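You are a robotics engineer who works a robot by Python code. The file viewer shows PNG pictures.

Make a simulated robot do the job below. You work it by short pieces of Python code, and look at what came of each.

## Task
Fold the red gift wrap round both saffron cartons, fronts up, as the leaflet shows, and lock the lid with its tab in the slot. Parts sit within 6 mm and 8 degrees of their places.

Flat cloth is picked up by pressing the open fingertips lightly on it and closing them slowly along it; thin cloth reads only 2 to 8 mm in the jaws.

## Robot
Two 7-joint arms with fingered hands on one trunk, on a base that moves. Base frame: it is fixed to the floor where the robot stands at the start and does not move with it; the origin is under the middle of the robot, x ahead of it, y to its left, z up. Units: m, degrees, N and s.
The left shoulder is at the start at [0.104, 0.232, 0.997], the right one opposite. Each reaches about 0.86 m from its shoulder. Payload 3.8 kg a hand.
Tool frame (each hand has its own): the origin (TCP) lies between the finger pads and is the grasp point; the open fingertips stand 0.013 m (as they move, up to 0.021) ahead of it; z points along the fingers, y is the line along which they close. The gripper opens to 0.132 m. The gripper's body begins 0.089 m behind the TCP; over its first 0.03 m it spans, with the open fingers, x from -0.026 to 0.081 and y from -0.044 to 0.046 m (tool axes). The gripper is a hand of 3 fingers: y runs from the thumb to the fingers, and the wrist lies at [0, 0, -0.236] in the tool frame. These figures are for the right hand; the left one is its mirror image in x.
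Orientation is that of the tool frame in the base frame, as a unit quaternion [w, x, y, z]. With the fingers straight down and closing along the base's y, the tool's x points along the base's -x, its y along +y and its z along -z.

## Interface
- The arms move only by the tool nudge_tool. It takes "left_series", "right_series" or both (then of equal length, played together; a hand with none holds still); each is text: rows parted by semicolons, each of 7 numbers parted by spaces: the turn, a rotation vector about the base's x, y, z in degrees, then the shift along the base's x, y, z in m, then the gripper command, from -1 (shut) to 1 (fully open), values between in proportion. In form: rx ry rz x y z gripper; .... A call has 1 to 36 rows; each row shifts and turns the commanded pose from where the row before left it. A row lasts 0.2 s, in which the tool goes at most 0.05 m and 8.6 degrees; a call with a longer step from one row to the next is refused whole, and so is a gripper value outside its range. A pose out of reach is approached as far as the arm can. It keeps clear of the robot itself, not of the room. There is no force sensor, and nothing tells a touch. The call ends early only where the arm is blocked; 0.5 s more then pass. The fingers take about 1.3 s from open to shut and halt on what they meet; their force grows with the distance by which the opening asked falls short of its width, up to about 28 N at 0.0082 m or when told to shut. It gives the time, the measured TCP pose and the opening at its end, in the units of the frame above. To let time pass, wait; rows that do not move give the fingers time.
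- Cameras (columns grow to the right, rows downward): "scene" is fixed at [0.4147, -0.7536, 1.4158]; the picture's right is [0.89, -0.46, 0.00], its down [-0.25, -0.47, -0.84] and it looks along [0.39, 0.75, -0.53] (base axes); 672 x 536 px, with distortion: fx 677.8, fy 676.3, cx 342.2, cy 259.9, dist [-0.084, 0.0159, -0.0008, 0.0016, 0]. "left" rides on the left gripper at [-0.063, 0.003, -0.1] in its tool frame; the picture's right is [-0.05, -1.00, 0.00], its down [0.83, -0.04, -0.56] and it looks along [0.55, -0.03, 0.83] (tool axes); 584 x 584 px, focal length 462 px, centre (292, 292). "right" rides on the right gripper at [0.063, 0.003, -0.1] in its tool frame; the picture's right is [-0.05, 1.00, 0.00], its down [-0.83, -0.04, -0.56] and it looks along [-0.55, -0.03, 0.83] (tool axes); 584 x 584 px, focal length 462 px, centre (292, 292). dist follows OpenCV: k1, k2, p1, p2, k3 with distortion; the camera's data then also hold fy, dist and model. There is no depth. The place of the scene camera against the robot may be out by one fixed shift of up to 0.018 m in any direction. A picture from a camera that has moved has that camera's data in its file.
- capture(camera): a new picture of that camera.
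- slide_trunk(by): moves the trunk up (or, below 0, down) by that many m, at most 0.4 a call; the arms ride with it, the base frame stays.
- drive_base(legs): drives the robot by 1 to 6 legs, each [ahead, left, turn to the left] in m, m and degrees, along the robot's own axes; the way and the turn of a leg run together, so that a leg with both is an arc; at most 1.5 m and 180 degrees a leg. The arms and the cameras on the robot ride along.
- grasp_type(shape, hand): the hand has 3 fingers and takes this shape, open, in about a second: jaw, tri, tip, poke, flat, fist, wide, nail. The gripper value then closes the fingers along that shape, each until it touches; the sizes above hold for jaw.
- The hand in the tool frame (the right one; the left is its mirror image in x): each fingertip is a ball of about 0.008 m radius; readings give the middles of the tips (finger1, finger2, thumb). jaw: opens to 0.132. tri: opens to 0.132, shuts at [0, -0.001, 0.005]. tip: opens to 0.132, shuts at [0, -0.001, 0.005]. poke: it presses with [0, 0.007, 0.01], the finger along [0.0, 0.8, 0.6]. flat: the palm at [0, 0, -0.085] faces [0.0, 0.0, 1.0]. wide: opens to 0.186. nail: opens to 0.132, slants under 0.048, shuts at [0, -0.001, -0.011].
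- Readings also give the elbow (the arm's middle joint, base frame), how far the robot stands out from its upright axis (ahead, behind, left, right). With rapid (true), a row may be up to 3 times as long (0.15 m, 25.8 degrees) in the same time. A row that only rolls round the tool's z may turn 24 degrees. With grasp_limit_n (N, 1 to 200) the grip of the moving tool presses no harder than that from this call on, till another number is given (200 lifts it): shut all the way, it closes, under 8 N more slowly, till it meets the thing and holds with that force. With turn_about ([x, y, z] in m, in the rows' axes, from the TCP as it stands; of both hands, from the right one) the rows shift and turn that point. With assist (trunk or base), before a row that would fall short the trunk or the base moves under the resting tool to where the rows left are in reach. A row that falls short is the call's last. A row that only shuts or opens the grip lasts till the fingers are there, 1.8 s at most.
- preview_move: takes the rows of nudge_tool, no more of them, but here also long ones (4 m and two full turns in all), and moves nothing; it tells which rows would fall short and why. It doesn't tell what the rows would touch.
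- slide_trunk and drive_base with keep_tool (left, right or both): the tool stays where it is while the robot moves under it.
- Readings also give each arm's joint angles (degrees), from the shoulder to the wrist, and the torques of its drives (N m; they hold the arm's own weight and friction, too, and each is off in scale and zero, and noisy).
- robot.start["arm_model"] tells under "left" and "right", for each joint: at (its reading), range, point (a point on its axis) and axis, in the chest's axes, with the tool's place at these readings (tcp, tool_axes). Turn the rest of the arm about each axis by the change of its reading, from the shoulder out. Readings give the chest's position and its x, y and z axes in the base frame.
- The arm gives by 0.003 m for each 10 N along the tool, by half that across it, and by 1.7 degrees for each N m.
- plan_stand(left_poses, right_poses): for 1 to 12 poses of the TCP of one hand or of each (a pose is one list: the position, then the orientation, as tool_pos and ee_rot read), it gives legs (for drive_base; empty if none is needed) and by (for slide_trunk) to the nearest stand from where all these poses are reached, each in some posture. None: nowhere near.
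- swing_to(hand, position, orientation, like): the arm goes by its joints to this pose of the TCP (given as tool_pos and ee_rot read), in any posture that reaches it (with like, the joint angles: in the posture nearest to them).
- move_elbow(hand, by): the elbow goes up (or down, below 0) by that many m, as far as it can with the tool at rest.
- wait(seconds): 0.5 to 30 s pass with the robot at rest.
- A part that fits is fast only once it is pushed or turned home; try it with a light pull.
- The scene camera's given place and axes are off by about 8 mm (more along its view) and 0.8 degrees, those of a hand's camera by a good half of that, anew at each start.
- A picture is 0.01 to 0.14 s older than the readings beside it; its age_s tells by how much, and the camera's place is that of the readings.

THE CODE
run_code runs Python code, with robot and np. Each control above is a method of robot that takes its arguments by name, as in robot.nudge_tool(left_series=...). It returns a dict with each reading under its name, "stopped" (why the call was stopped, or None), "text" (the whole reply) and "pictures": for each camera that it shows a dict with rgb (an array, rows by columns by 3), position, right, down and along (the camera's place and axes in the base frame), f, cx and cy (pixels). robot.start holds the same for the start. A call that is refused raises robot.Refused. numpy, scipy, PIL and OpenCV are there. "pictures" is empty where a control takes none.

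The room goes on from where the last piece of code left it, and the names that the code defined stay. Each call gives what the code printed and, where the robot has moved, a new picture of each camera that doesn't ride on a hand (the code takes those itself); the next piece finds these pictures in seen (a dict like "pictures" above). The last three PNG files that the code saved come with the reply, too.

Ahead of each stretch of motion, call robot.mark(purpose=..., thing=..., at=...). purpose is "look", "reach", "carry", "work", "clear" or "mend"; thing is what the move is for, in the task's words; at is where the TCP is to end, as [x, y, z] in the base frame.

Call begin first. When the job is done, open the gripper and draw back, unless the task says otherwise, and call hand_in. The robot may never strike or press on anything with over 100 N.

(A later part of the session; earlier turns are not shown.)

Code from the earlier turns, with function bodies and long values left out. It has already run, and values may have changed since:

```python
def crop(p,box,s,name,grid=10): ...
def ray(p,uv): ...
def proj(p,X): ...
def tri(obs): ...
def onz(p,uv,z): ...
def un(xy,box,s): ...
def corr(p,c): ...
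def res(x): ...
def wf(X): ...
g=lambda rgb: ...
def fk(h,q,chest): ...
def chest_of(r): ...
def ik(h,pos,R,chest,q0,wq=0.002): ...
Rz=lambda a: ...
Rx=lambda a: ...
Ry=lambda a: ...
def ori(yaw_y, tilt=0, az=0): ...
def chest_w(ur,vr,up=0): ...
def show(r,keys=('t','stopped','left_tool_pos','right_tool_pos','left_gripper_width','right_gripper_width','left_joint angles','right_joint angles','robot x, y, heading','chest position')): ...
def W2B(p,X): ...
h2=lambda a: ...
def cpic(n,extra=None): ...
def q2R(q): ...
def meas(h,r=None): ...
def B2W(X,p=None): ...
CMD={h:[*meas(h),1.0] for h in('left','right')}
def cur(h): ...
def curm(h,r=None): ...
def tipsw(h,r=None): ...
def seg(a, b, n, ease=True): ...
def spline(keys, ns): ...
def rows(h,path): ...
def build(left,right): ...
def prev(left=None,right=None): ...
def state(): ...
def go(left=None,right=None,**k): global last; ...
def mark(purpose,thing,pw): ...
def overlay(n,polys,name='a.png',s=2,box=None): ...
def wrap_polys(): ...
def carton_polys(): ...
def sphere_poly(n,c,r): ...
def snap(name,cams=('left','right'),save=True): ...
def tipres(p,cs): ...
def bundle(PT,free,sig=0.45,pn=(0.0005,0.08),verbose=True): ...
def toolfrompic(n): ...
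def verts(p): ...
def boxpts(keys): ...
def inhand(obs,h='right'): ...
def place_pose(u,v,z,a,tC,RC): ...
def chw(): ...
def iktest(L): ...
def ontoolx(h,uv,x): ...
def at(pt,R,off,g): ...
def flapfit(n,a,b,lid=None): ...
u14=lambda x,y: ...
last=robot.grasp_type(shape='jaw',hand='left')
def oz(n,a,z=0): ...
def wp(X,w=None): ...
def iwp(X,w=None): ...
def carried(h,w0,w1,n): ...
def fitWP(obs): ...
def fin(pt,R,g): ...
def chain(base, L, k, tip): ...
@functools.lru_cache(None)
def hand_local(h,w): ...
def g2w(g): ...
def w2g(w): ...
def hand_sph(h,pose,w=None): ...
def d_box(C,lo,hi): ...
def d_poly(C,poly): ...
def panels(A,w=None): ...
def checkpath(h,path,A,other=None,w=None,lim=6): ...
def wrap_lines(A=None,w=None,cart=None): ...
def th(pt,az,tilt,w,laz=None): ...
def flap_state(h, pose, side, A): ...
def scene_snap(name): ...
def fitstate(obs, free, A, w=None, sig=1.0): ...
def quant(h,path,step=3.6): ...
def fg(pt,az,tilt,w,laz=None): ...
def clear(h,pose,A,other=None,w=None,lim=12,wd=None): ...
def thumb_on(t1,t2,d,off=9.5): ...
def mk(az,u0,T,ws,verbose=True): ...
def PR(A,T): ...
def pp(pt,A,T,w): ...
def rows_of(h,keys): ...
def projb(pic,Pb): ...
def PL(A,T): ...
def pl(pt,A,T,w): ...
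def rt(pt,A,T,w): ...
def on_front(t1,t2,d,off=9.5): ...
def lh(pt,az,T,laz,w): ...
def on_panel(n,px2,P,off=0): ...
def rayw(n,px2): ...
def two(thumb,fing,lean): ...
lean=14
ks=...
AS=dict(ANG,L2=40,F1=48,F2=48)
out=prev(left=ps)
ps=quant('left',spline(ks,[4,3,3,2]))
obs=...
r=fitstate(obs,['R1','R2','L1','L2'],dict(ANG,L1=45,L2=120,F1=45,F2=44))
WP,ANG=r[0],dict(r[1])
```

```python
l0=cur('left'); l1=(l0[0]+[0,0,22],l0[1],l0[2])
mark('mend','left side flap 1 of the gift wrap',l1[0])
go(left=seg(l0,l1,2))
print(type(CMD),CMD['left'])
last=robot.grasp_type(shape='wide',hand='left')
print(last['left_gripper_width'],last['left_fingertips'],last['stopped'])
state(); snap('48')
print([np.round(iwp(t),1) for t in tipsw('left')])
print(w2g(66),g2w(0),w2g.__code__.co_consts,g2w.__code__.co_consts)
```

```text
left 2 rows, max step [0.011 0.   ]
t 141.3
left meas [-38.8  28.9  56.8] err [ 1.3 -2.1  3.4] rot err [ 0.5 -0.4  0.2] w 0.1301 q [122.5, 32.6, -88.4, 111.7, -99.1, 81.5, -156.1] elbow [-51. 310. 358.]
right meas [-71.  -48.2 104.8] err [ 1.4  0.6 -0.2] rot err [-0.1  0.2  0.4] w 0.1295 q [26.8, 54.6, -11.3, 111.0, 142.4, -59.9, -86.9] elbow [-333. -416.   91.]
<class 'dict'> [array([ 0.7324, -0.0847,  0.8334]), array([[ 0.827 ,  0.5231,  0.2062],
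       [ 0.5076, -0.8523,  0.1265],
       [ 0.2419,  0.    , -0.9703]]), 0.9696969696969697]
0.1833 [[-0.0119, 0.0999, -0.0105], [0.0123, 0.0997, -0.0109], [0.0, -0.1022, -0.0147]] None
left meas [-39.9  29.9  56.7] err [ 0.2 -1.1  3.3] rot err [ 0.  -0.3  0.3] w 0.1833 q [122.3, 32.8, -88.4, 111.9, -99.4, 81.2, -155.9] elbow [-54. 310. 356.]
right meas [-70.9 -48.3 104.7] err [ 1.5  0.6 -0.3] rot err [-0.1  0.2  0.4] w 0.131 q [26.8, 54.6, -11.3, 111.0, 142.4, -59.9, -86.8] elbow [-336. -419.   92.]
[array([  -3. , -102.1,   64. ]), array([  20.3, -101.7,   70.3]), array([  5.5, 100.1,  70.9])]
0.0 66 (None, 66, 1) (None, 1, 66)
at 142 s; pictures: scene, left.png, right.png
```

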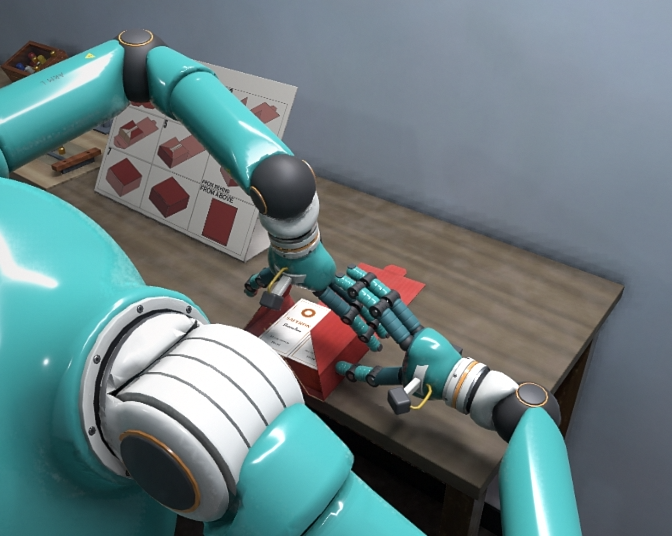

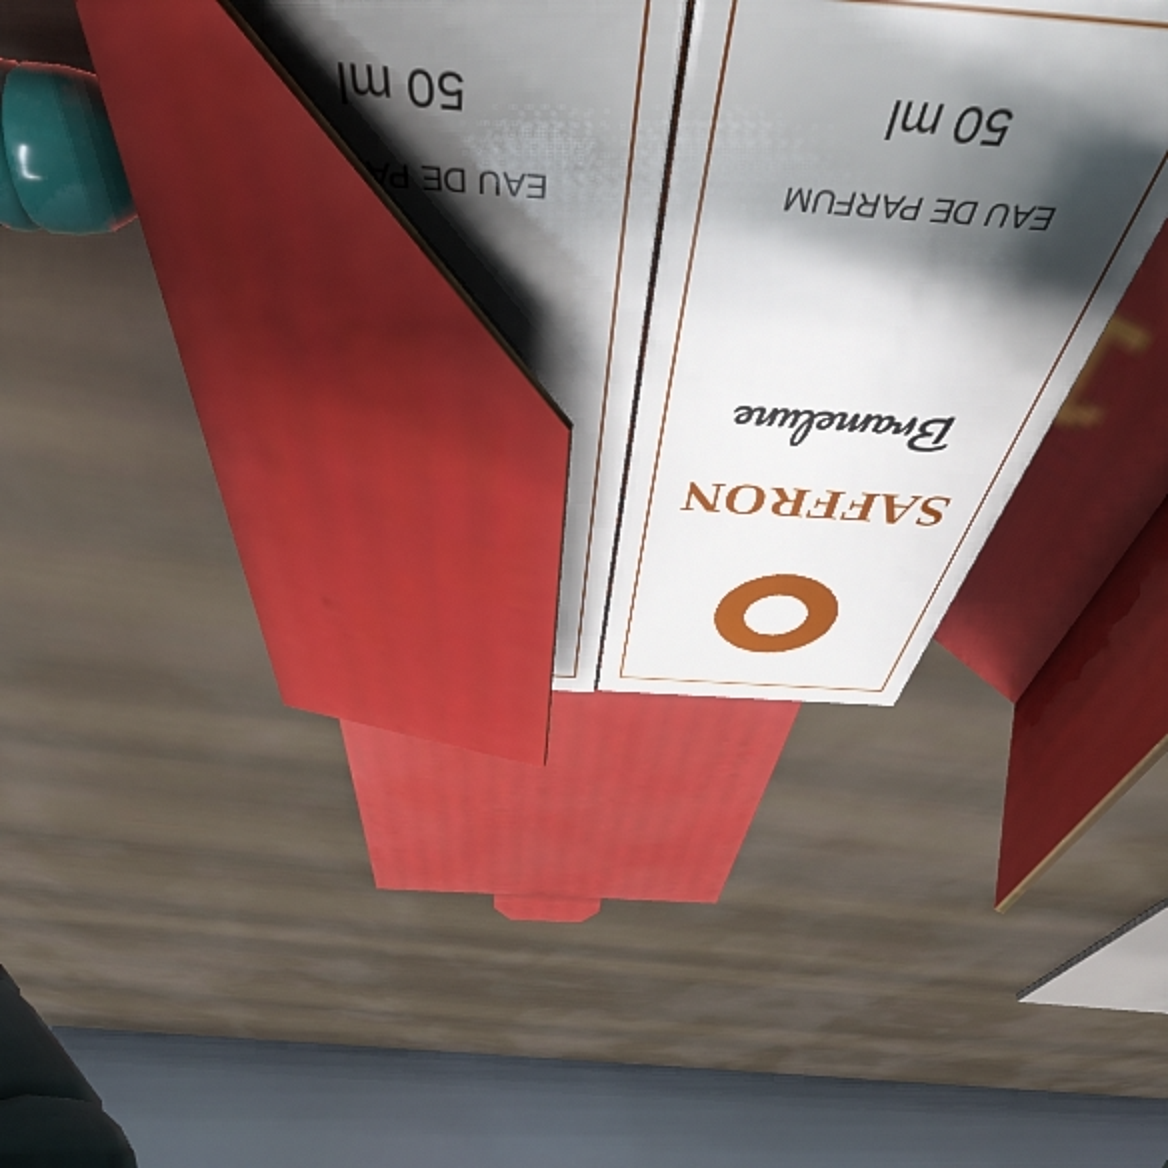

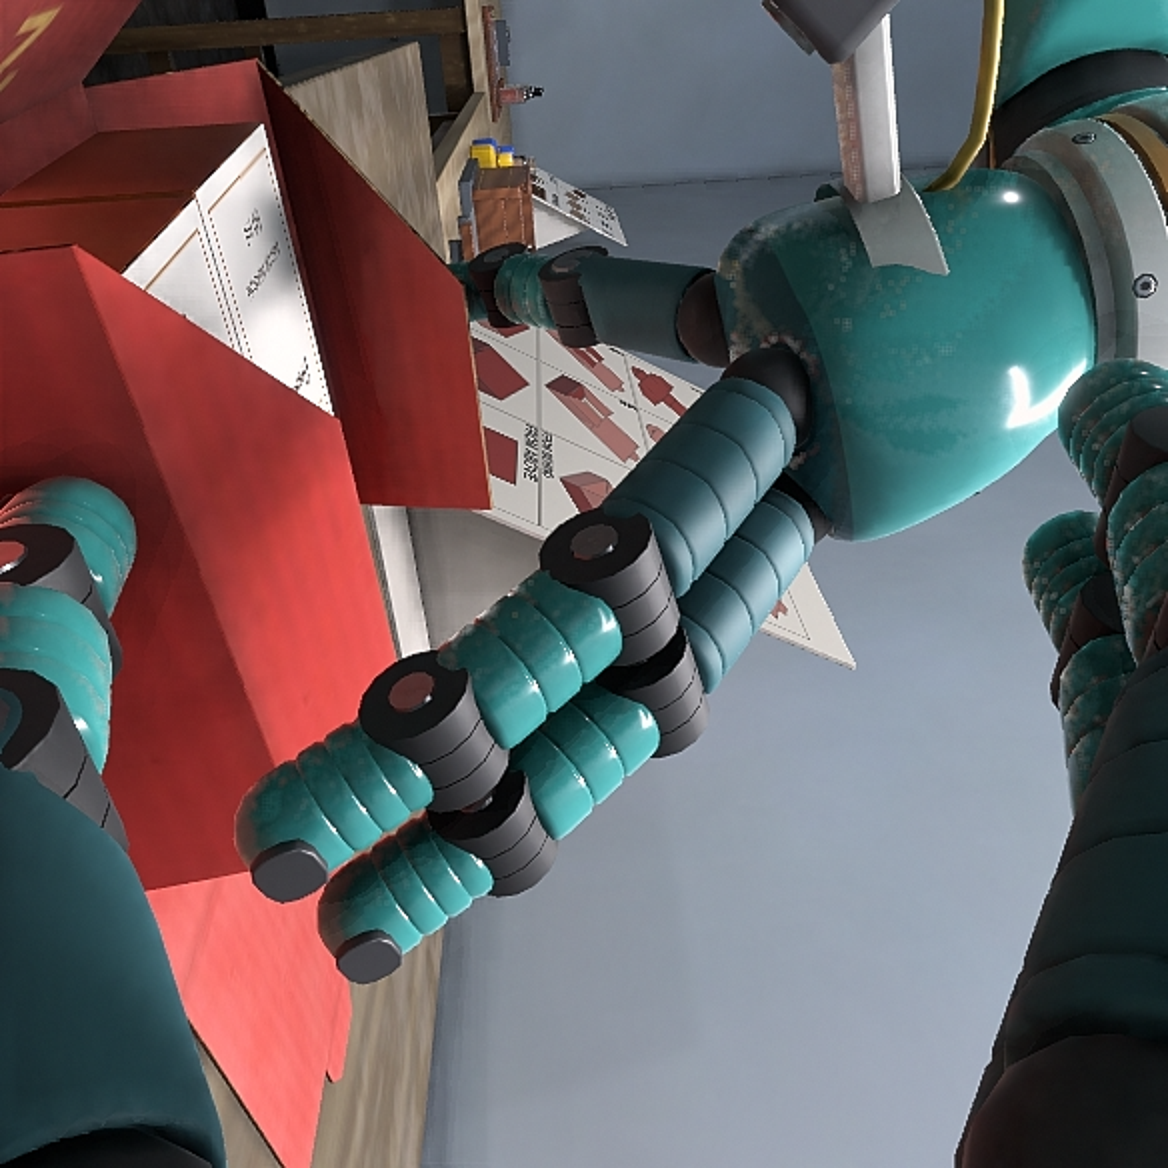

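```python
CMD['left'][2]=1.0
obs=[('right48','R2',0,(76,246)),('right48','L1',3,(259,59)),('right48','F1',1,(83,86)),('right48','L2',3,(463,282)),('right48','L2',2,(490,509)),
     ('left48','R2',3,(571,427)),('left48','R2',2,(546,764)),('left48','R2',1,(284,705)),('left48','L2',2,(999,911)),('left48','L2',1,(1014,706)),('left48','B2',2,(718,902)),('left48','B2',3,(377,887))]
r=fitstate(obs,['R1','R2','L1','L2'],dict(ANG,L1=45,L2=65))
WP,ANG=r[0],dict(r[1]); y=WP[2]
print(np.round([iwp(p) for p in panels(ANG)['L2']],1))
print([np.round(iwp(t),1) for t in tipsw('left')],[np.round(iwp(t),1) for t in tipsw('right')])
for p_ in [(597,689),(894,705),(690,0)]: print('carton',np.round(iwp(oz('left48',p_,38.3)),1))
o,d=rayw('right48',(139,0)); o2=iwp(o+d); o=iwp(o); d=o2-o
t=(60.2-o[1])/d[1]; X=o+t*d; print(X,np.degrees(np.arctan2(X[2],-(X[0]+65.7))))
```

```text
WP [-49.8  26.8   5.5] {'R1': 100.0, 'R2': 63.5, 'L1': 51.7, 'L2': 62.6} res [ 0.4 -0.4 -0.9 -0.7 -0.5  0.5  0.   1.1  0.9 -0.2 -0.6 -0.3 -0.2 -0.1  1.   1.3 -0.4  0.8  1.7 -0.1 -1.  -1.1 -0.6 -0.2]
[[-65.7  86.4  33.2]
 [ 65.7  86.4  33.2]
 [ 57.7  65.9  78.5]
 [-13.8  65.9  78.5]]
[array([ -1.8, -98.1,  64. ]), array([ 21.6, -97.4,  70.3]), array([  4.2, 104.2,  70.9])] [array([-39. , -69.4, 178.2]), array([-16.2, -71.7, 178.3]), array([-27.7, -64.4,  31.4])]
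carton [57.3  3.2 38.3]
carton [57.7 57.7 38.3]
carton [-51.7   3.3  38.3]
[-81.3079  60.2     18.3764] 49.65733685976873
at 142 s; pictures: none, as the robot has not moved
```

```python
def gw(w): return w/93.-1
def LS(pt,lean,w,roll=0):
    R=ori(-90+y,lean,y)
    if roll:
        from scipy.spatial.transform import Rotation as Rot_
        R=Rot_.from_rotvec(np.radians(roll)*np.array([np.cos(np.radians(y)),np.sin(np.radians(y)),0])).as_matrix()@R
    return (wp(pt),R,gw(w))
k7=[cur('left'),LS([11,15,32],14,172),LS([11,17,20],14,158),LS([11,8,24],14,138),LS([11,3,27],14,122)]
p7=spline(k7,[2,2,2,2])
p7.append((p7[-1][0],p7[-1][1],gw(90)))
out=prev(left=p7)
if 'every row' in out['text']:
    mark('mend','side walls of the gift wrap',k7[-1][0])
    go(left=p7,grasp_limit_n=20)
    snap('49')
    print([np.round(iwp(t),1) for t in tipsw('left')],last['left_fingertips'])
```

```text
left 9 rows, max step [0.014 0.495]
every row is in reach
left fingertips at the last pose, as now bent (base frame): [[0.772, -0.177, 0.816], [0.792, -0.165, 0.822], [0.678, 0.002, 0.824]]
left 9 rows, max step [0.014 0.495]
t 145.2
left meas [-39.5  31.1  29.7] err [-0.3  0.2  2.7] rot err [-0.1 -0.3  0.3] w 0.1228 q [120.6, 31.9, -91.2, 111.4, -102.5, 78.8, -155.9] elbow [-50. 306. 346.]
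right meas [-70.7 -48.  104.7] err [ 1.7  0.8 -0.3] rot err [-0.   0.2  0.3] w 0.1304 q [26.8, 54.6, -11.2, 111.1, 142.5, -59.8, -86.8] elbow [-336. -417.   92.]
[array([  0.8, -64.6,  20.3]), array([ 23.9, -62.6,  26.9]), array([12. , 68.3, 24.6])] [[-0.0123, 0.0678, 0.0067], [0.0117, 0.0659, 0.006], [0.0004, -0.0651, 0.0052]]
at 145 s; pictures: scene, left.png, right.png
```

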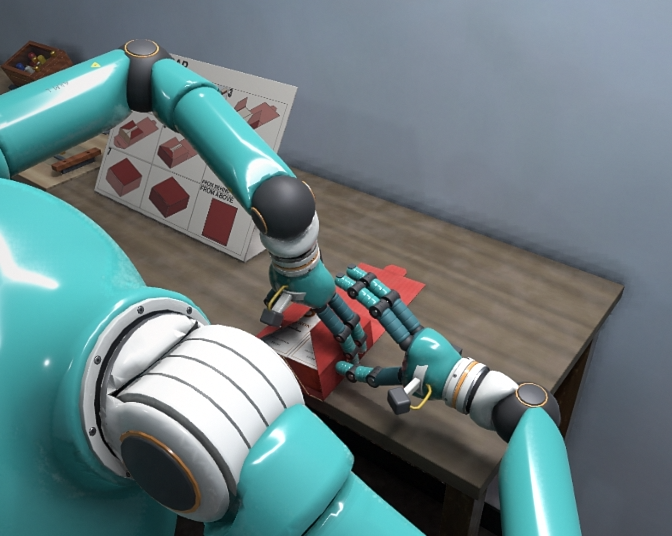

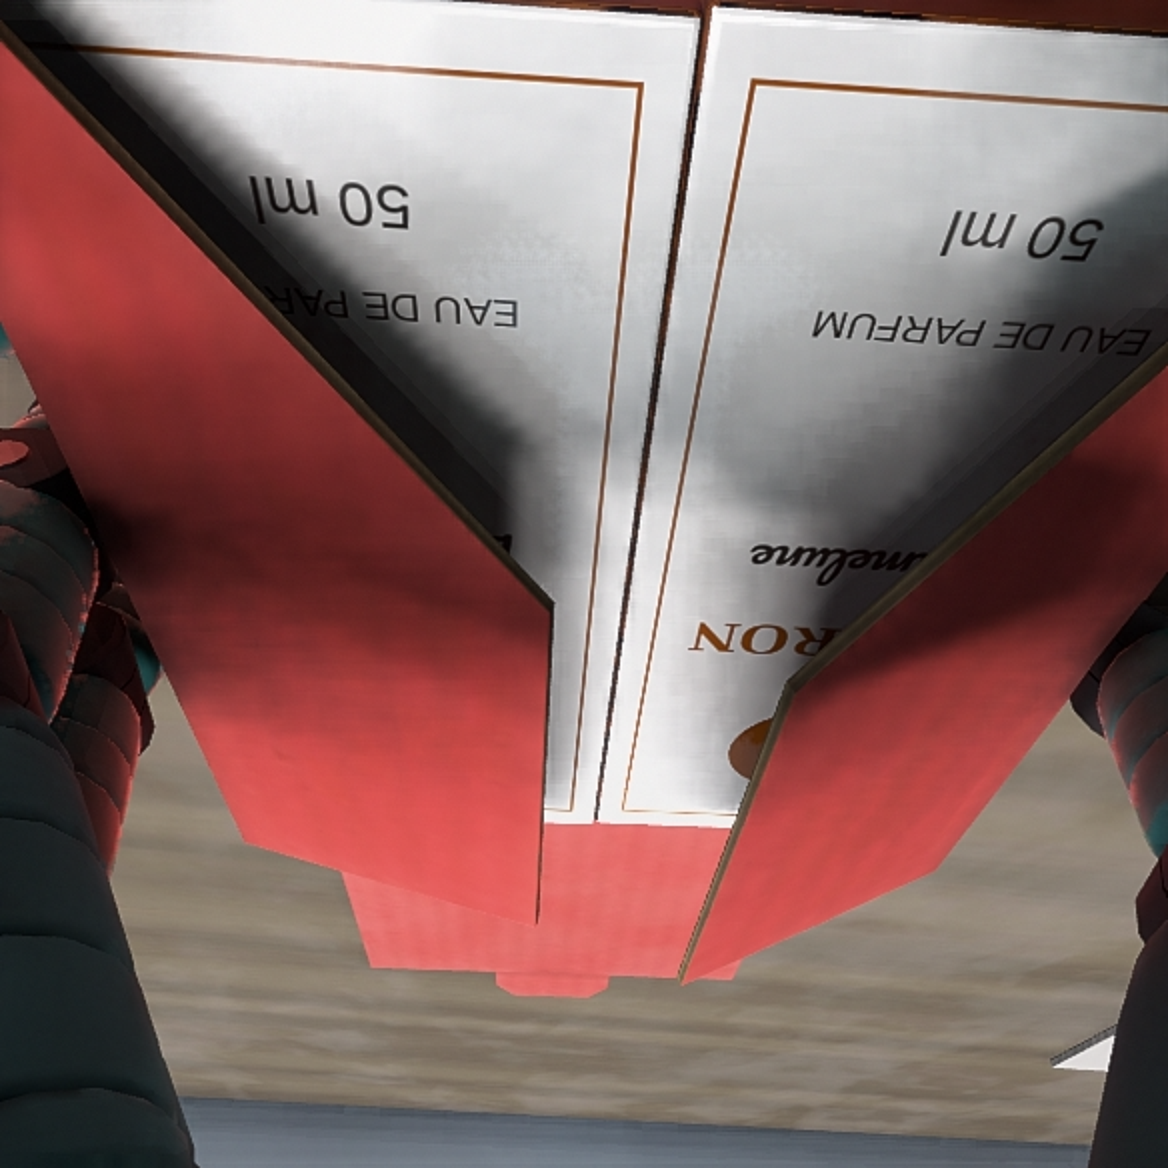

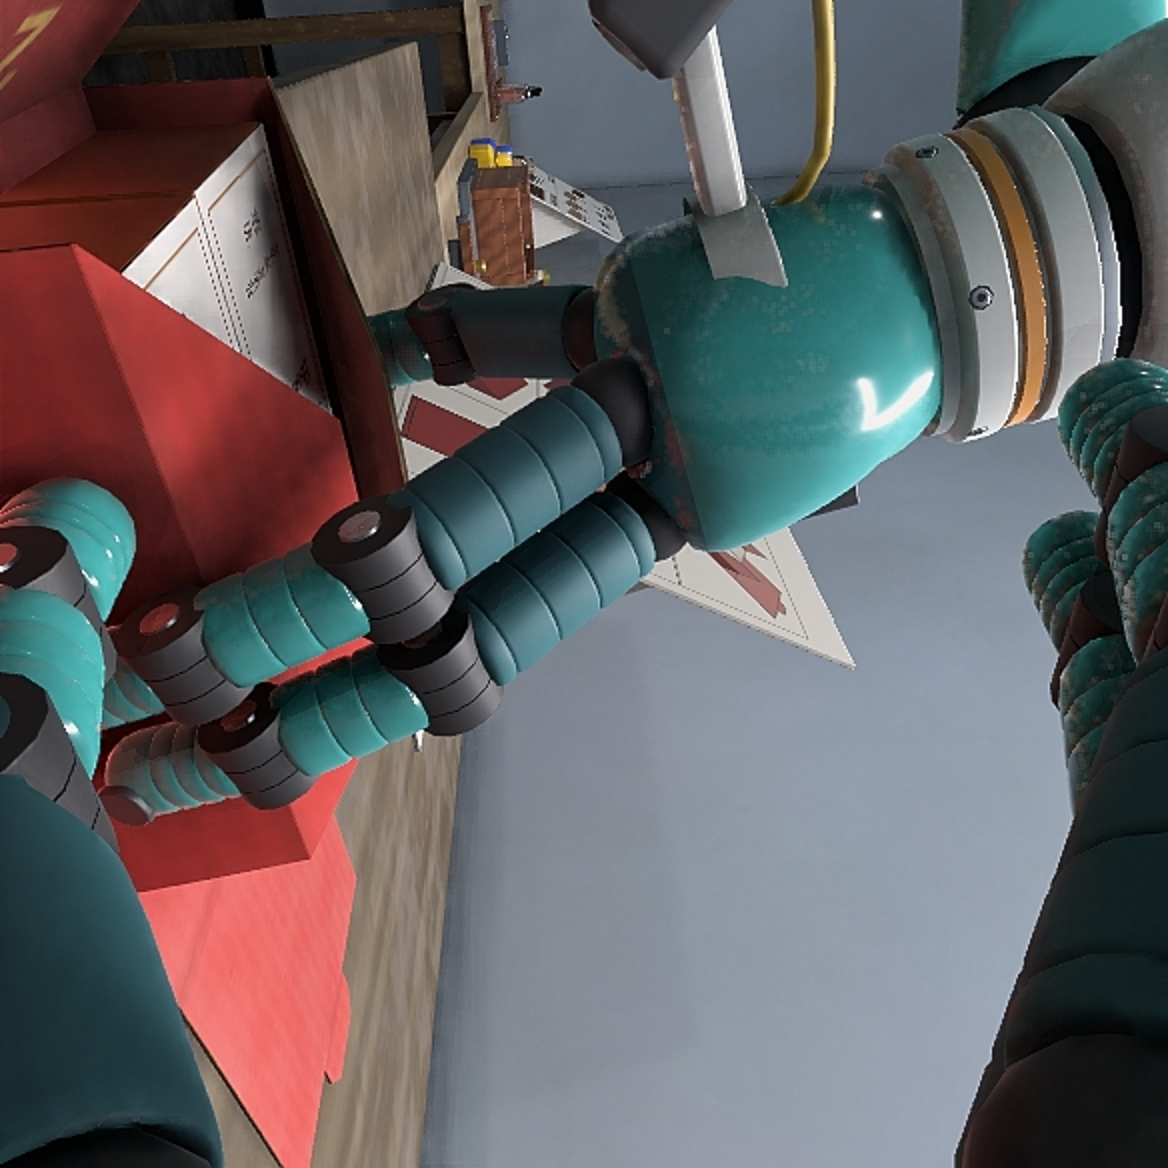

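```python
obs=[('right49','R2',0,(76,245)),('right49','L1',3,(271,78)),('right49','F1',1,(82,87)),('right49','R2',1,(309,860)),('right49','B2',2,(356,876)),
     ('left49','R2',3,(553,604)),('left49','R2',2,(538,925)),('left49','R2',1,(244,843)),('left49','L2',3,(790,685)),('left49','L2',2,(682,984)),('left49','L2',1,(937,871)),('left49','B2',3,(371,967))]
r=fitstate(obs,['R1','R2','L1','L2'],dict(ANG,L1=90,L2=65,F1=50,F2=50))
WP,ANG=r[0],dict(r[1]); y=WP[2]
for p_ in [(597,822),(705,10)]: print('carton',np.round(iwp(oz('left49',p_,38.3)),1))
from scipy.spatial.transform import Rotation as Rot
def rolled(pose,ang,pv=(0,60.7,0),dz=0):
    ax=wp([1,0,0])-wp([0,0,0]); Rr=Rot.from_rotvec(np.radians(ang)*ax).as_matrix(); c=wp(pv)
    return (c+Rr@(pose[0]-c)+[0,0,dz],Rr@pose[1],pose[2])
L0=cur('left'); L1r=rolled(L0,-9.5,dz=0.5)
print(np.round(iwp(L0[0]),1),np.round(iwp(L1r[0]),1))
k8=[cur('right'),rt([-20,-104,30],84,90,130),rt([50,-116,22],84,80,130),rt([140,-92,13],82,74,130)]
k9=[k8[-1],rt([146,-46,12],82,72,130)]
p8=spline(k8,[2,3,4])
Lp=[L0]*4+seg(L0,L1r,5)
def clr(h,pose,A,other=None,lim=12,wo=None):
    o=None if other is None else (other[0],other[1],w2g(wo if wo else 118))
    return clear(h,pose,A,other=o,lim=lim)
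for a,b in zip(p8,Lp): print(clr('right',a,ANG,b,lim=15))
out=prev(left=Lp+[L1r],right=p8+[k9[-1]])
```

```text
WP [-50.7  26.5   5.5] {'R1': 99.0, 'R2': 64.0, 'L1': 91.8, 'L2': 62.3} res [-0.3  0.1 -0.4 -0.7 -0.  -0.2  1.3 -0.4 -0.9  1.3 -0.7  0.   0.  -0.4  1.   0.8  0.9  0.1 -1.2 -0.4 -0.5  0.6  0.7 -0.7]
carton [60.1  2.2 38.3]
carton [-56.    2.2  38.3]
[11.9  3.3 27. ] [11.9  8.6 36.6]
{}
{}
{}
{}
{'table': (14.2, 'thumb')}
{'table': (11.8, 'thumb')}
{'table': (9.5, 'thumb')}
{'table': (7.3, 'thumb')}
{'table': (5.2, 'thumb')}
left 10 rows, max step [0.003 2.356]
right 10 rows, max step [0.049 3.333]
every row is in reach
left fingertips at the last pose, as now bent (base frame): [[0.757, -0.143, 0.82], [0.776, -0.129, 0.826], [0.7, -0.025, 0.802]]
right fingertips at the last pose, as now bent (base frame): [[0.845, -0.019, 0.931], [0.868, -0.011, 0.932], [0.874, -0.058, 0.792]]
at 145 s; pictures: scene
```

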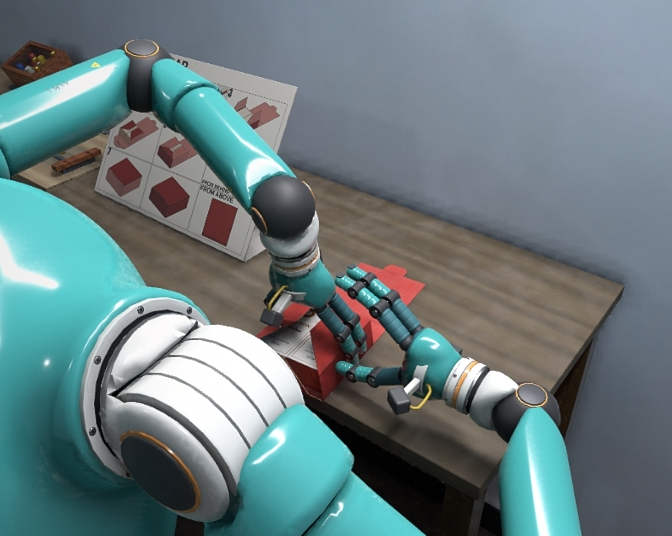

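```python
L1r=rolled(L0,-10.5,dz=0.5)
k8=[cur('right'),rt([-20,-104,30],84,90,130),rt([50,-116,24],84,80,130),rt([142,-88,14],82,74,130)]
p8=spline(k8,[2,3,4]); Lp=[L0]*4+seg(L0,L1r,5)
mark('reach','lid 3 of the gift wrap',k8[-1][0])
go(left=Lp,right=p8)
snap('50')
print([np.round(iwp(t),1) for t in tipsw('right')])
```

```text
left 9 rows, max step [0.003 2.604]
right 9 rows, max step [0.027 3.333]
t 147.5
left meas [-40.4  36.9  37.2] err [-0.7  0.2 -0.3] rot err [ 0.4 -0.   0.5] w 0.1164 q [117.5, 40.3, -89.0, 119.8, -108.5, 71.9, -152.9] elbow [-55. 358. 341.]
right meas [ 99.8 -30.9  87.4] err [0.  0.1 0.9] rot err [0.1 0.2 0.5] w 0.1304 q [60.7, 52.8, -27.1, 82.8, 128.1, -64.2, -75.0] elbow [-186. -368.  139.]
[array([136.8, -44.3, 156.3]), array([159.5, -47.6, 156.5]), array([141.4, -87.3,  14.8])]
at 148 s; pictures: scene, left.png, right.png
```

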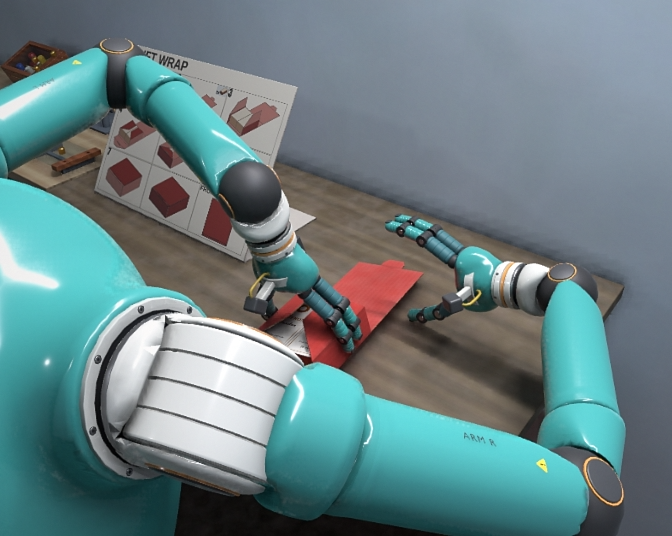

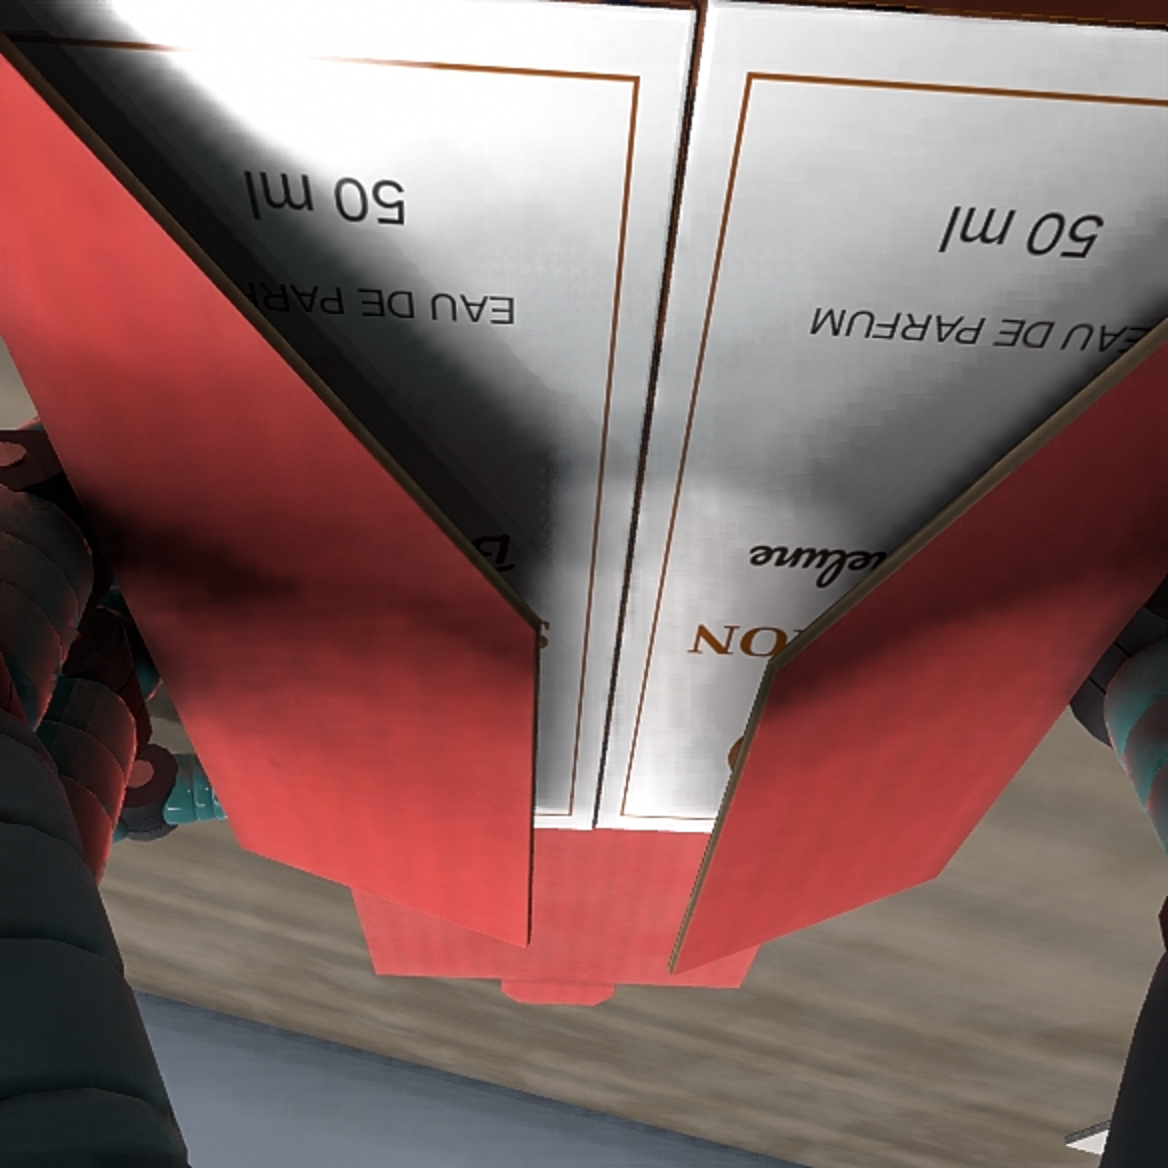

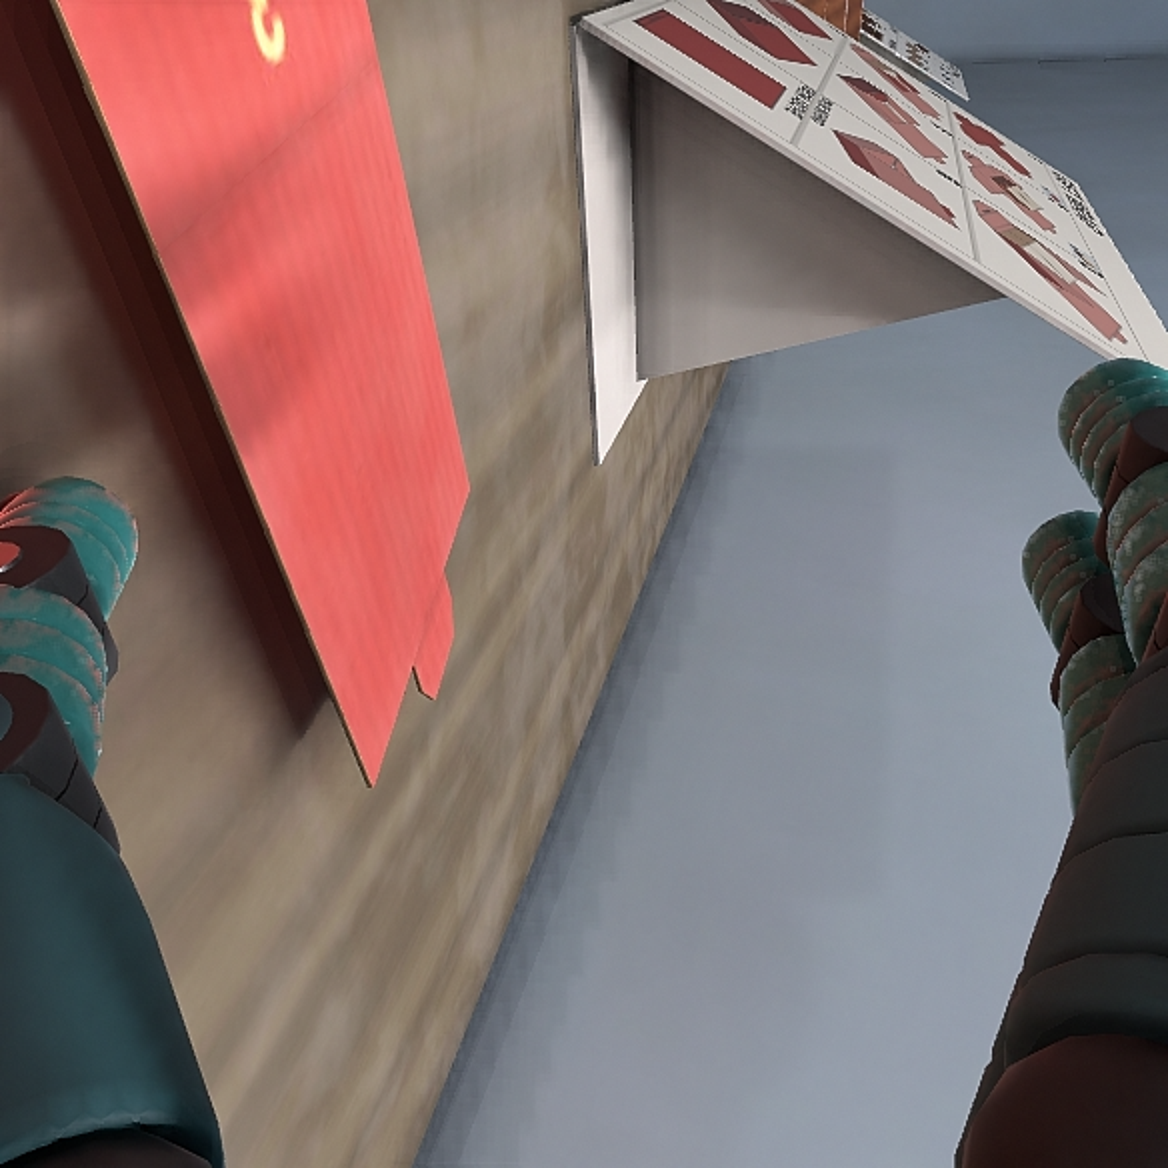

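```python
def rayl(n,px):
    o,d=rayw(n,px); o2=iwp(o+d); o=iwp(o); return o,o2-o
def onv(n,px,v):
    o,d=rayl(n,px); return o+d*(v-o[1])/d[1]
def onu(n,px,u):
    o,d=rayl(n,px); return o+d*(u-o[0])/d[0]
print(np.round(onv('right50',(372,787),-58),1),np.round(onu('right50',(372,787),238),1),np.round(onv('right50',(160,257),-58),1),np.round(onu('right50',(469,489),238),1))
```

```text
[235.6 -58.   23.8] [238.  -56.5  22.5] [111.  -58.   23.1] [238.   61.2   1.7]
at 148 s; pictures: none, as the robot has not moved
```

```python
def on_back(t1,t2,d,off=9.5):
    ph=np.radians(t1+t2); C=np.array([65.7+46.5*np.cos(np.radians(t1)),46.5*np.sin(np.radians(t1))])
    return C+d*np.array([np.cos(ph),np.sin(ph)])+off*np.array([np.sin(ph),-np.cos(ph)])
k9=[cur('right'),rt([140,-68,11.8],83,73,130),rt([138,-45,12],84,73,130)]
stb=[(28,2,22),(52,7,21),(72,11,20),(87,13,20)]
for (t1,t2,d),T,A in zip(stb,(77,82,86,87),(87,90,93,95)):
    p=on_back(t1,t2,d); k9.append(rt([p[0],-45,p[1]],A,T,130)); print(np.round(p,1),clr('right',k9[-1],dict(ANG,B1=t1,B2=t2),L0,lim=15))
print(clear('left',L0,dict(ANG,B1=88,B2=15),lim=25,wd=118))
p9=spline(k9,[1,2,3,2,2,2])
Lb=(L0[0]+[0,0,0.5],L0[1],L0[2])
Lp=[L1r]*3+seg(L1r,Lb,4); Lp+= [Lb]*(len(p9)-len(Lp))
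out=prev(left=Lp,right=p9)
if 'every row' in out['text']:
    mark('work','back wall and lid 3 of the gift wrap',k9[-1][0])
    go(left=Lp,right=p9)
    snap('51')
    print([np.round(iwp(t),1) for t in tipsw('right')])
```

```text
[130.6  24.6] {'B2': (-5.3, 'thumb')}
[113.3  49.8] {'B1': (14.2, 'thumb'), 'B2': (-2.2, 'thumb')}
[91.9 62.9] {'B1': (13.3, 'thumb'), 'B2': (0.5, 'thumb')}
[74.  67.8] {'B1': (13.3, 'thumb'), 'B2': (0.7, 'thumb')}
{'table': (11.4, 'finger'), 'cartons': (2.1, 'finger'), 'base': (10.8, 'finger'), 'L1': (2.4, 'thumb'), 'L2': (2.4, 'thumb'), 'R1': (-2.0, 'finger'), 'R2': (3.0, 'finger'), 'B3': (24.6, 'wrist')}
left 12 rows, max step [0.003 3.117]
right 12 rows, max step [0.022 2.915]
every row is in reach
left fingertips at the last pose, as now bent (base frame): [[0.758, -0.146, 0.8], [0.778, -0.133, 0.806], [0.702, -0.028, 0.805]]
right fingertips at the last pose, as now bent (base frame): [[0.796, -0.093, 0.995], [0.816, -0.08, 0.995], [0.811, -0.094, 0.848]]
left 12 rows, max step [0.003 3.117]
right 12 rows, max step [0.022 2.915]
t 150.4
left meas [-38.   32.2  29.5] err [1.2 1.3 2. ] rot err [-0.2 -0.   0.2] w 0.1163 q [120.2, 32.2, -91.0, 111.5, -102.4, 78.5, -156.3] elbow [-51. 307. 344.]
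right meas [ 26.2 -11.  143.9] err [-1.1  0.4  1.7] rot err [0.1 0.1 0.1] w 0.1305 q [56.6, 50.5, -22.3, 89.3, 139.1, -72.0, -78.4] elbow [-199. -369.  122.]
[array([ 61. , -35.9, 216.8]), array([ 83.8, -34.2, 217. ]), array([ 73.1, -44.2,  70.7])]
at 150 s; pictures: scene, left.png, right.png
```

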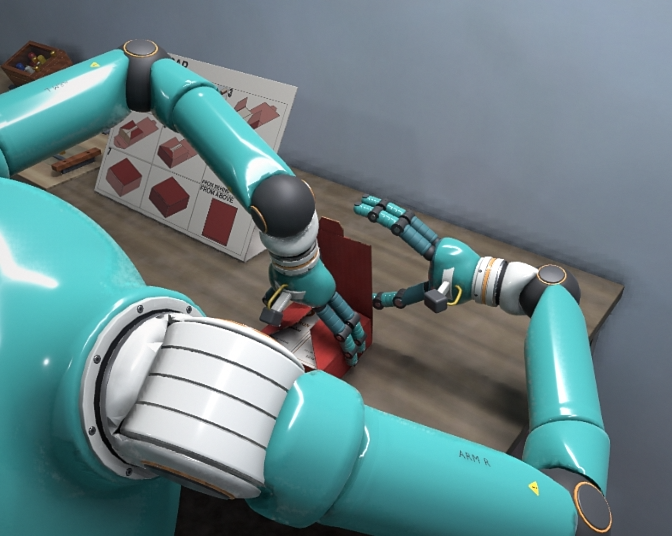

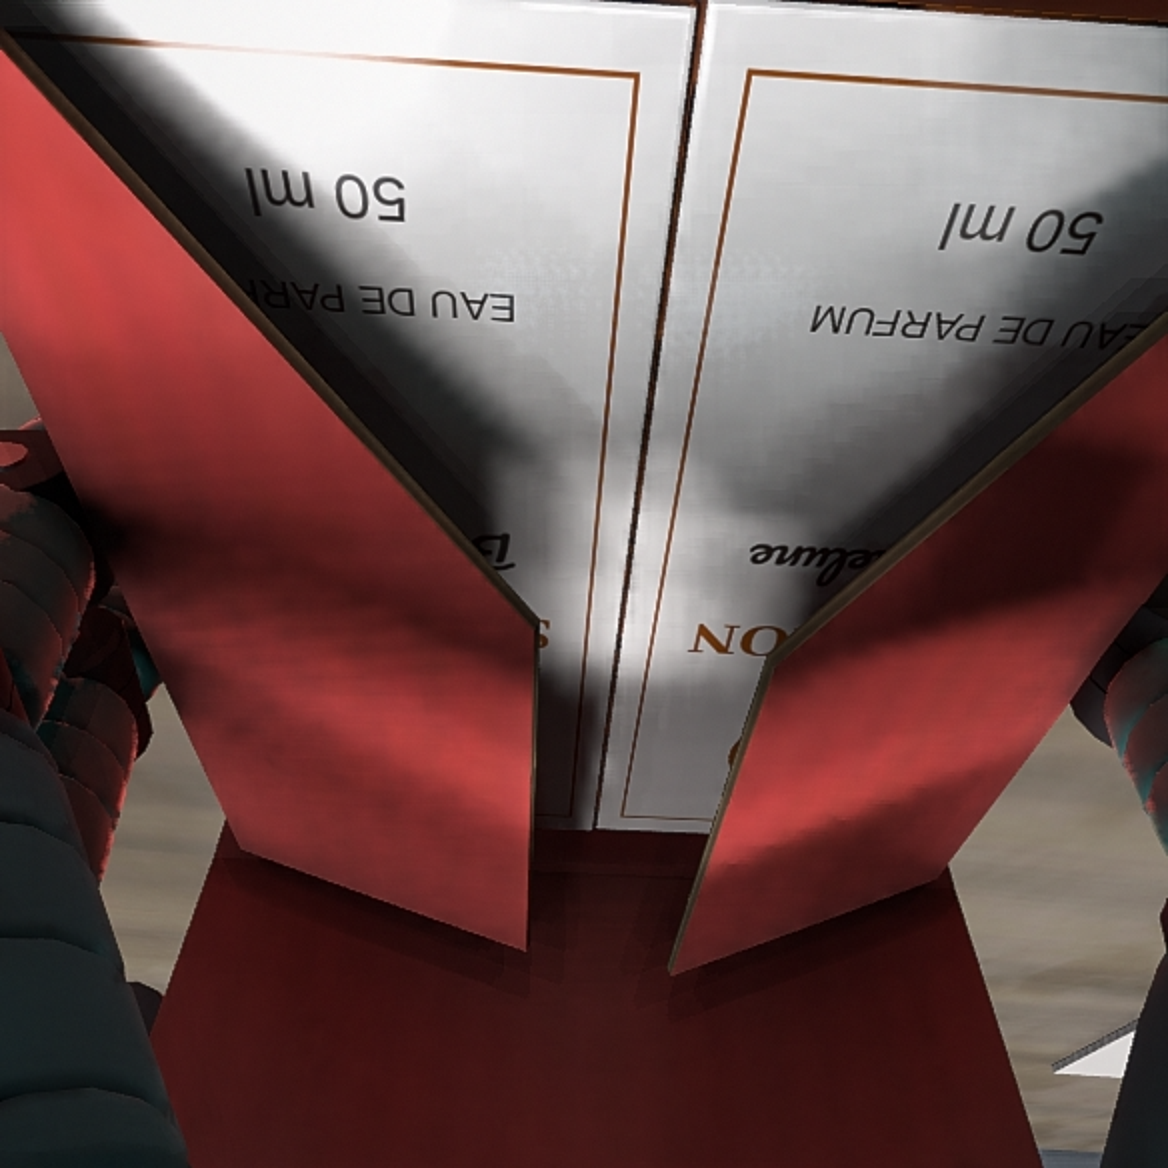

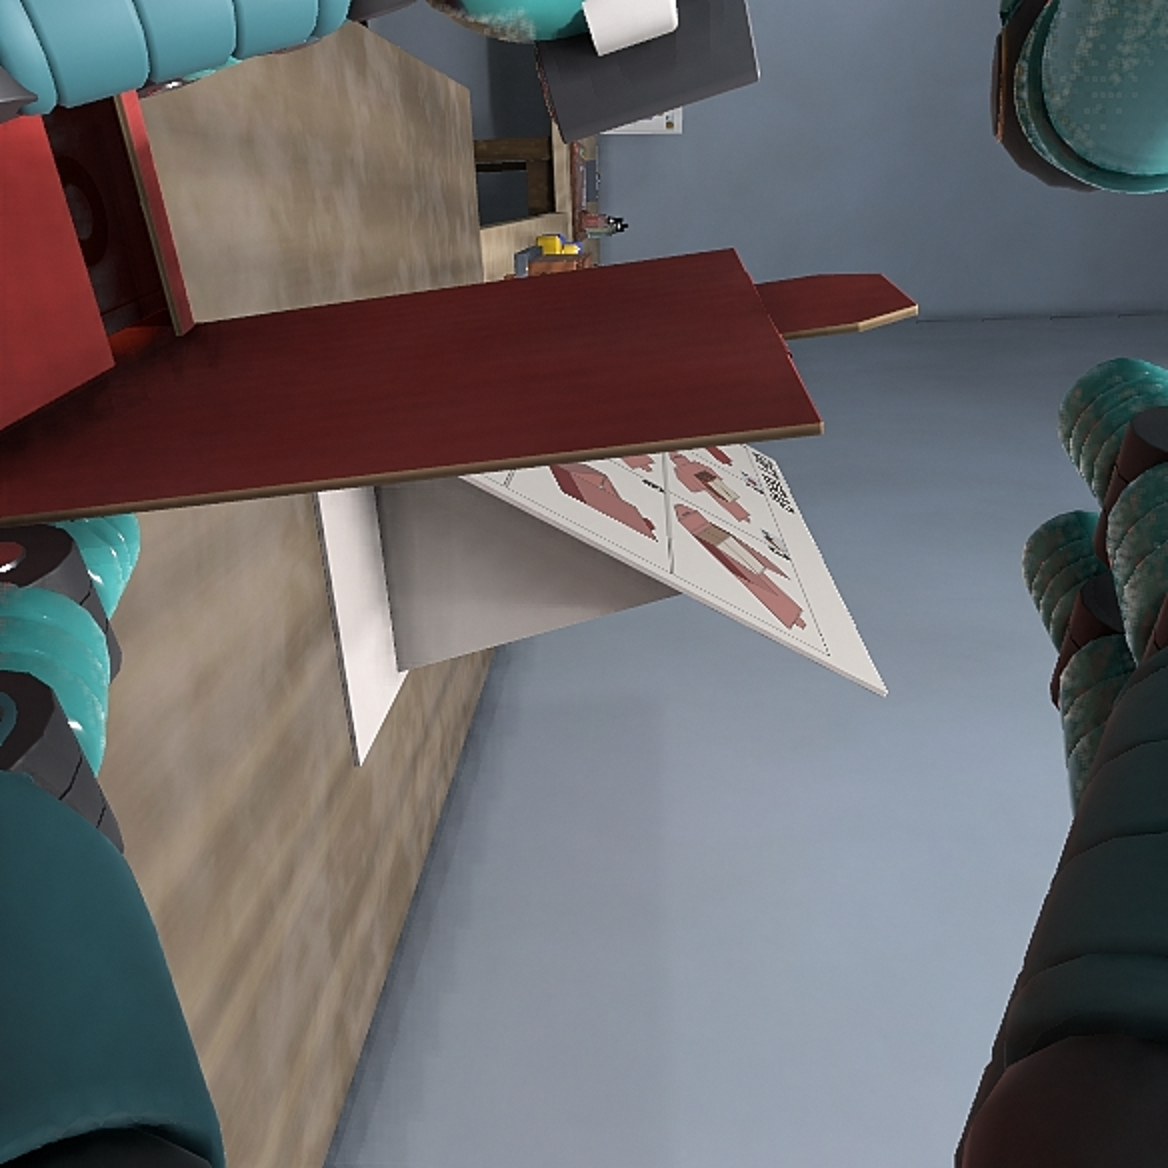

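```python
obs=[('right51','B2',3,(822,428)),('right51','B2',2,(734,249)),('right51','B3',3,(917,310)),('right51','B3',2,(881,274)),('right51','L2',2,(185,332)),('right51','R2',2,(114,366)),
     ('left51','R2',3,(539,627)),('left51','R2',2,(527,950)),('left51','R2',1,(241,849)),('left51','L2',3,(772,663)),('left51','L2',2,(672,974)),('left51','L2',1,(935,880)),('left51','B2',0,(226,823)),('left51','B2',1,(946,863))]
r=fitstate(obs,['R1','R2','L1','L2','B1','B2','B3'],dict(ANG,B1=85,B2=15))
WP,ANG=r[0],dict(r[1]); y=WP[2]
print(np.round([iwp(p) for p in panels(ANG)['B3']],1))
```

```text
WP [-46.8  30.3   5.1] {'R1': 95.2, 'R2': 64.7, 'L1': 92.7, 'L2': 64.0, 'B1': 102.4, 'B2': -11.2, 'B3': 5.2} res [ 0.1 -0.4  1.   0.6 -0.8 -0.9 -0.9  1.   0.   1.2 -0.2  0.3 -2.   3.1 -1.3 -5.7  4.7 -2.4  2.   2.8  0.6 -5.5 -3.9 -2.3 -9.5  4.8  9.5  2.1]
[[ 53.1 -19.4 171.2]
 [ 53.1  19.4 171.2]
 [ 50.7  13.  192.8]
 [ 50.7 -13.  192.8]]
at 150 s; pictures: none, as the robot has not moved
```

```python
WP=np.array([-50.,27,5.5])
r=fitstate(obs[:-2],['R1','R2','L1','L2','B1','B2','B3'],dict(ANG,B1=85,B2=15,B3=0))
WP,ANG=r[0],dict(r[1]); y=WP[2]
print(np.round([iwp(p) for p in panels(ANG)['B3']],1))
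overlay('right51',wrap_lines(ANG),'a.png',s=2)
```

```text
WP [-49.9  27.8   5.4] {'R1': 99.5, 'R2': 60.1, 'L1': 91.6, 'L2': 65.1, 'B1': 85.8, 'B2': 11.5, 'B3': -1.6} res [ 0.2 -0.   0.6  0.  -0.2 -0.8 -0.6  0.9 -1.5  1.4  0.5 -1.1 -1.2  0.1  0.6 -0.9  0.8 -0.3  1.   0.8 -1.3 -0.1  0.4 -0.8]
[[ 53.2 -19.4 171.1]
 [ 53.2  19.4 171.1]
 [ 51.   13.  192.8]
 [ 51.  -13.  192.8]]
at 150 s; pictures: a.png
```

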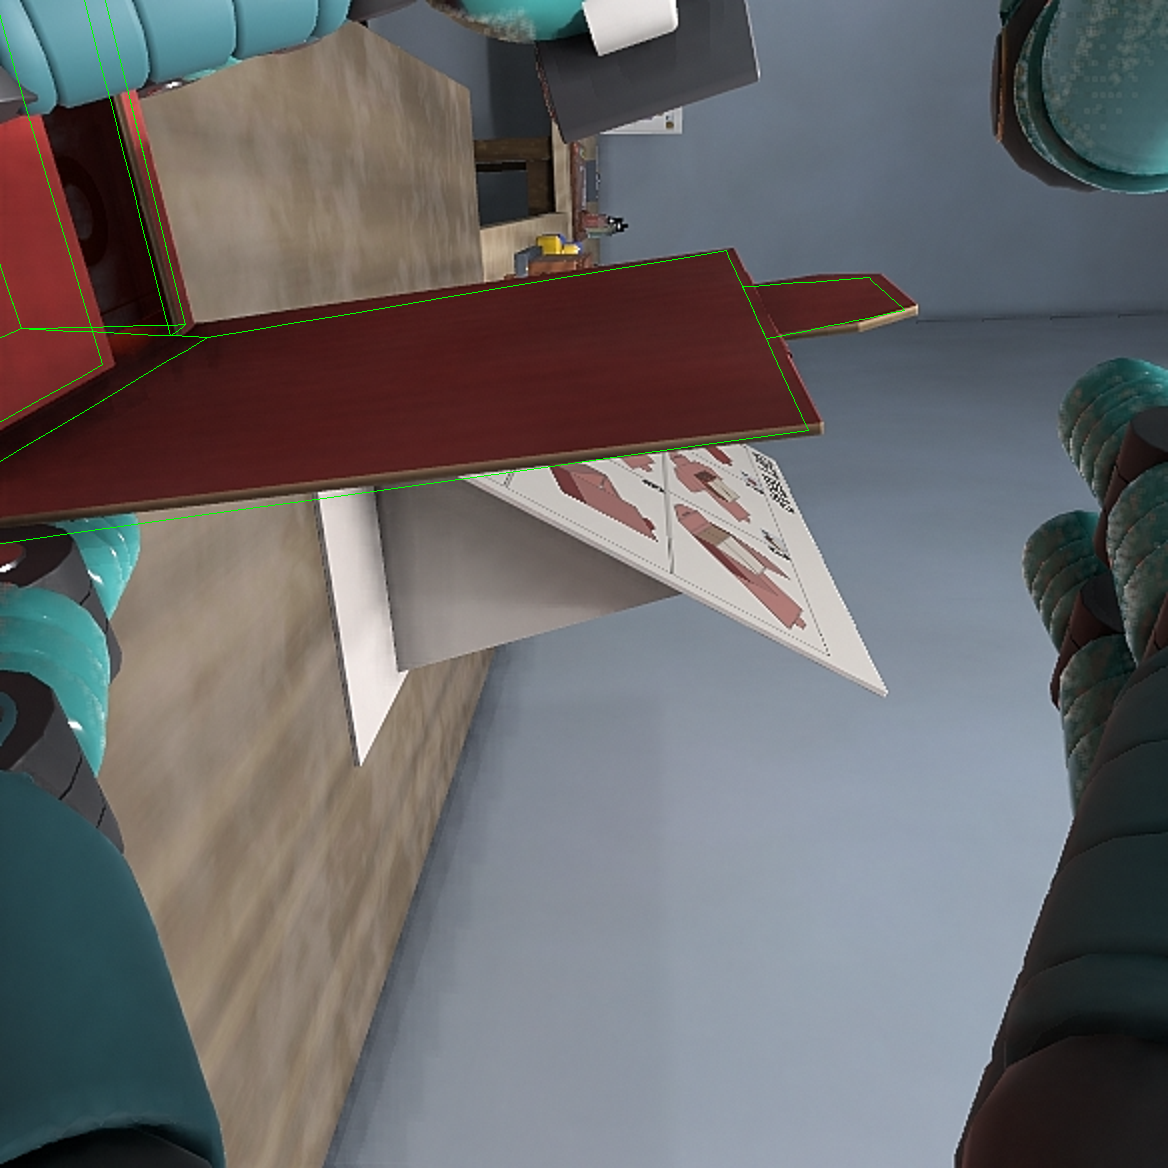

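```python
def RZ():
    c,s=np.cos(np.radians(WP[2])),np.sin(np.radians(WP[2])); return np.array([[c,-s,0],[s,c,0],[0,0,1]])
def thv(pt,zv,yv,w):
    Z=np.array(zv,float); Z/=np.linalg.norm(Z); Y=np.array(yv,float); Y-=Z*(Y@Z); Y/=np.linalg.norm(Y); X=np.cross(Y,Z)
    R=RZ()@np.c_[X,Y,Z]
    return (wp(pt)-R@np.array([0,-(w/2+9),4.]),R,w2g(w))
kk=[cur('right'),rt([128,-54,52],92,78,130),thv([180,-92,88],[0.1,0.82,-0.55],[-0.55,0.5,0.65],122),thv([238,-62,150],[0.12,0.42,-0.9],[-0.9,0.3,0.2],106),thv([252,0,172],[0.12,0,-0.99],[-1,0,0],90)]
pk=quant('right',spline(kk,[3,5,6,4]))
for B in (30,42,52):
    print(B,[ (i,c) for i,p_ in enumerate(pk) if i>2 for c in [clr('right',p_,dict(ANG,B1=B,B2=4,B3=0),Lb,lim=8)] if c])
low=[thv([265,0,14],[0.05,0,-1],[-1,0,0],60)]
out=prev(right=pk+low)
```

```text
30 [(3, {'B2': (-2.5, 'thumb')}), (4, {'B2': (2.7, 'thumb')})]
42 [(3, {'B2': (4.2, 'thumb')})]
52 []
right 19 rows, max step [0.156 8.765]
every row is in reach
right fingertips at the last pose, as now bent (base frame): [[0.863, -0.024, 0.786], [0.851, -0.003, 0.787], [0.983, 0.061, 0.795]]
at 150 s; pictures: scene
```

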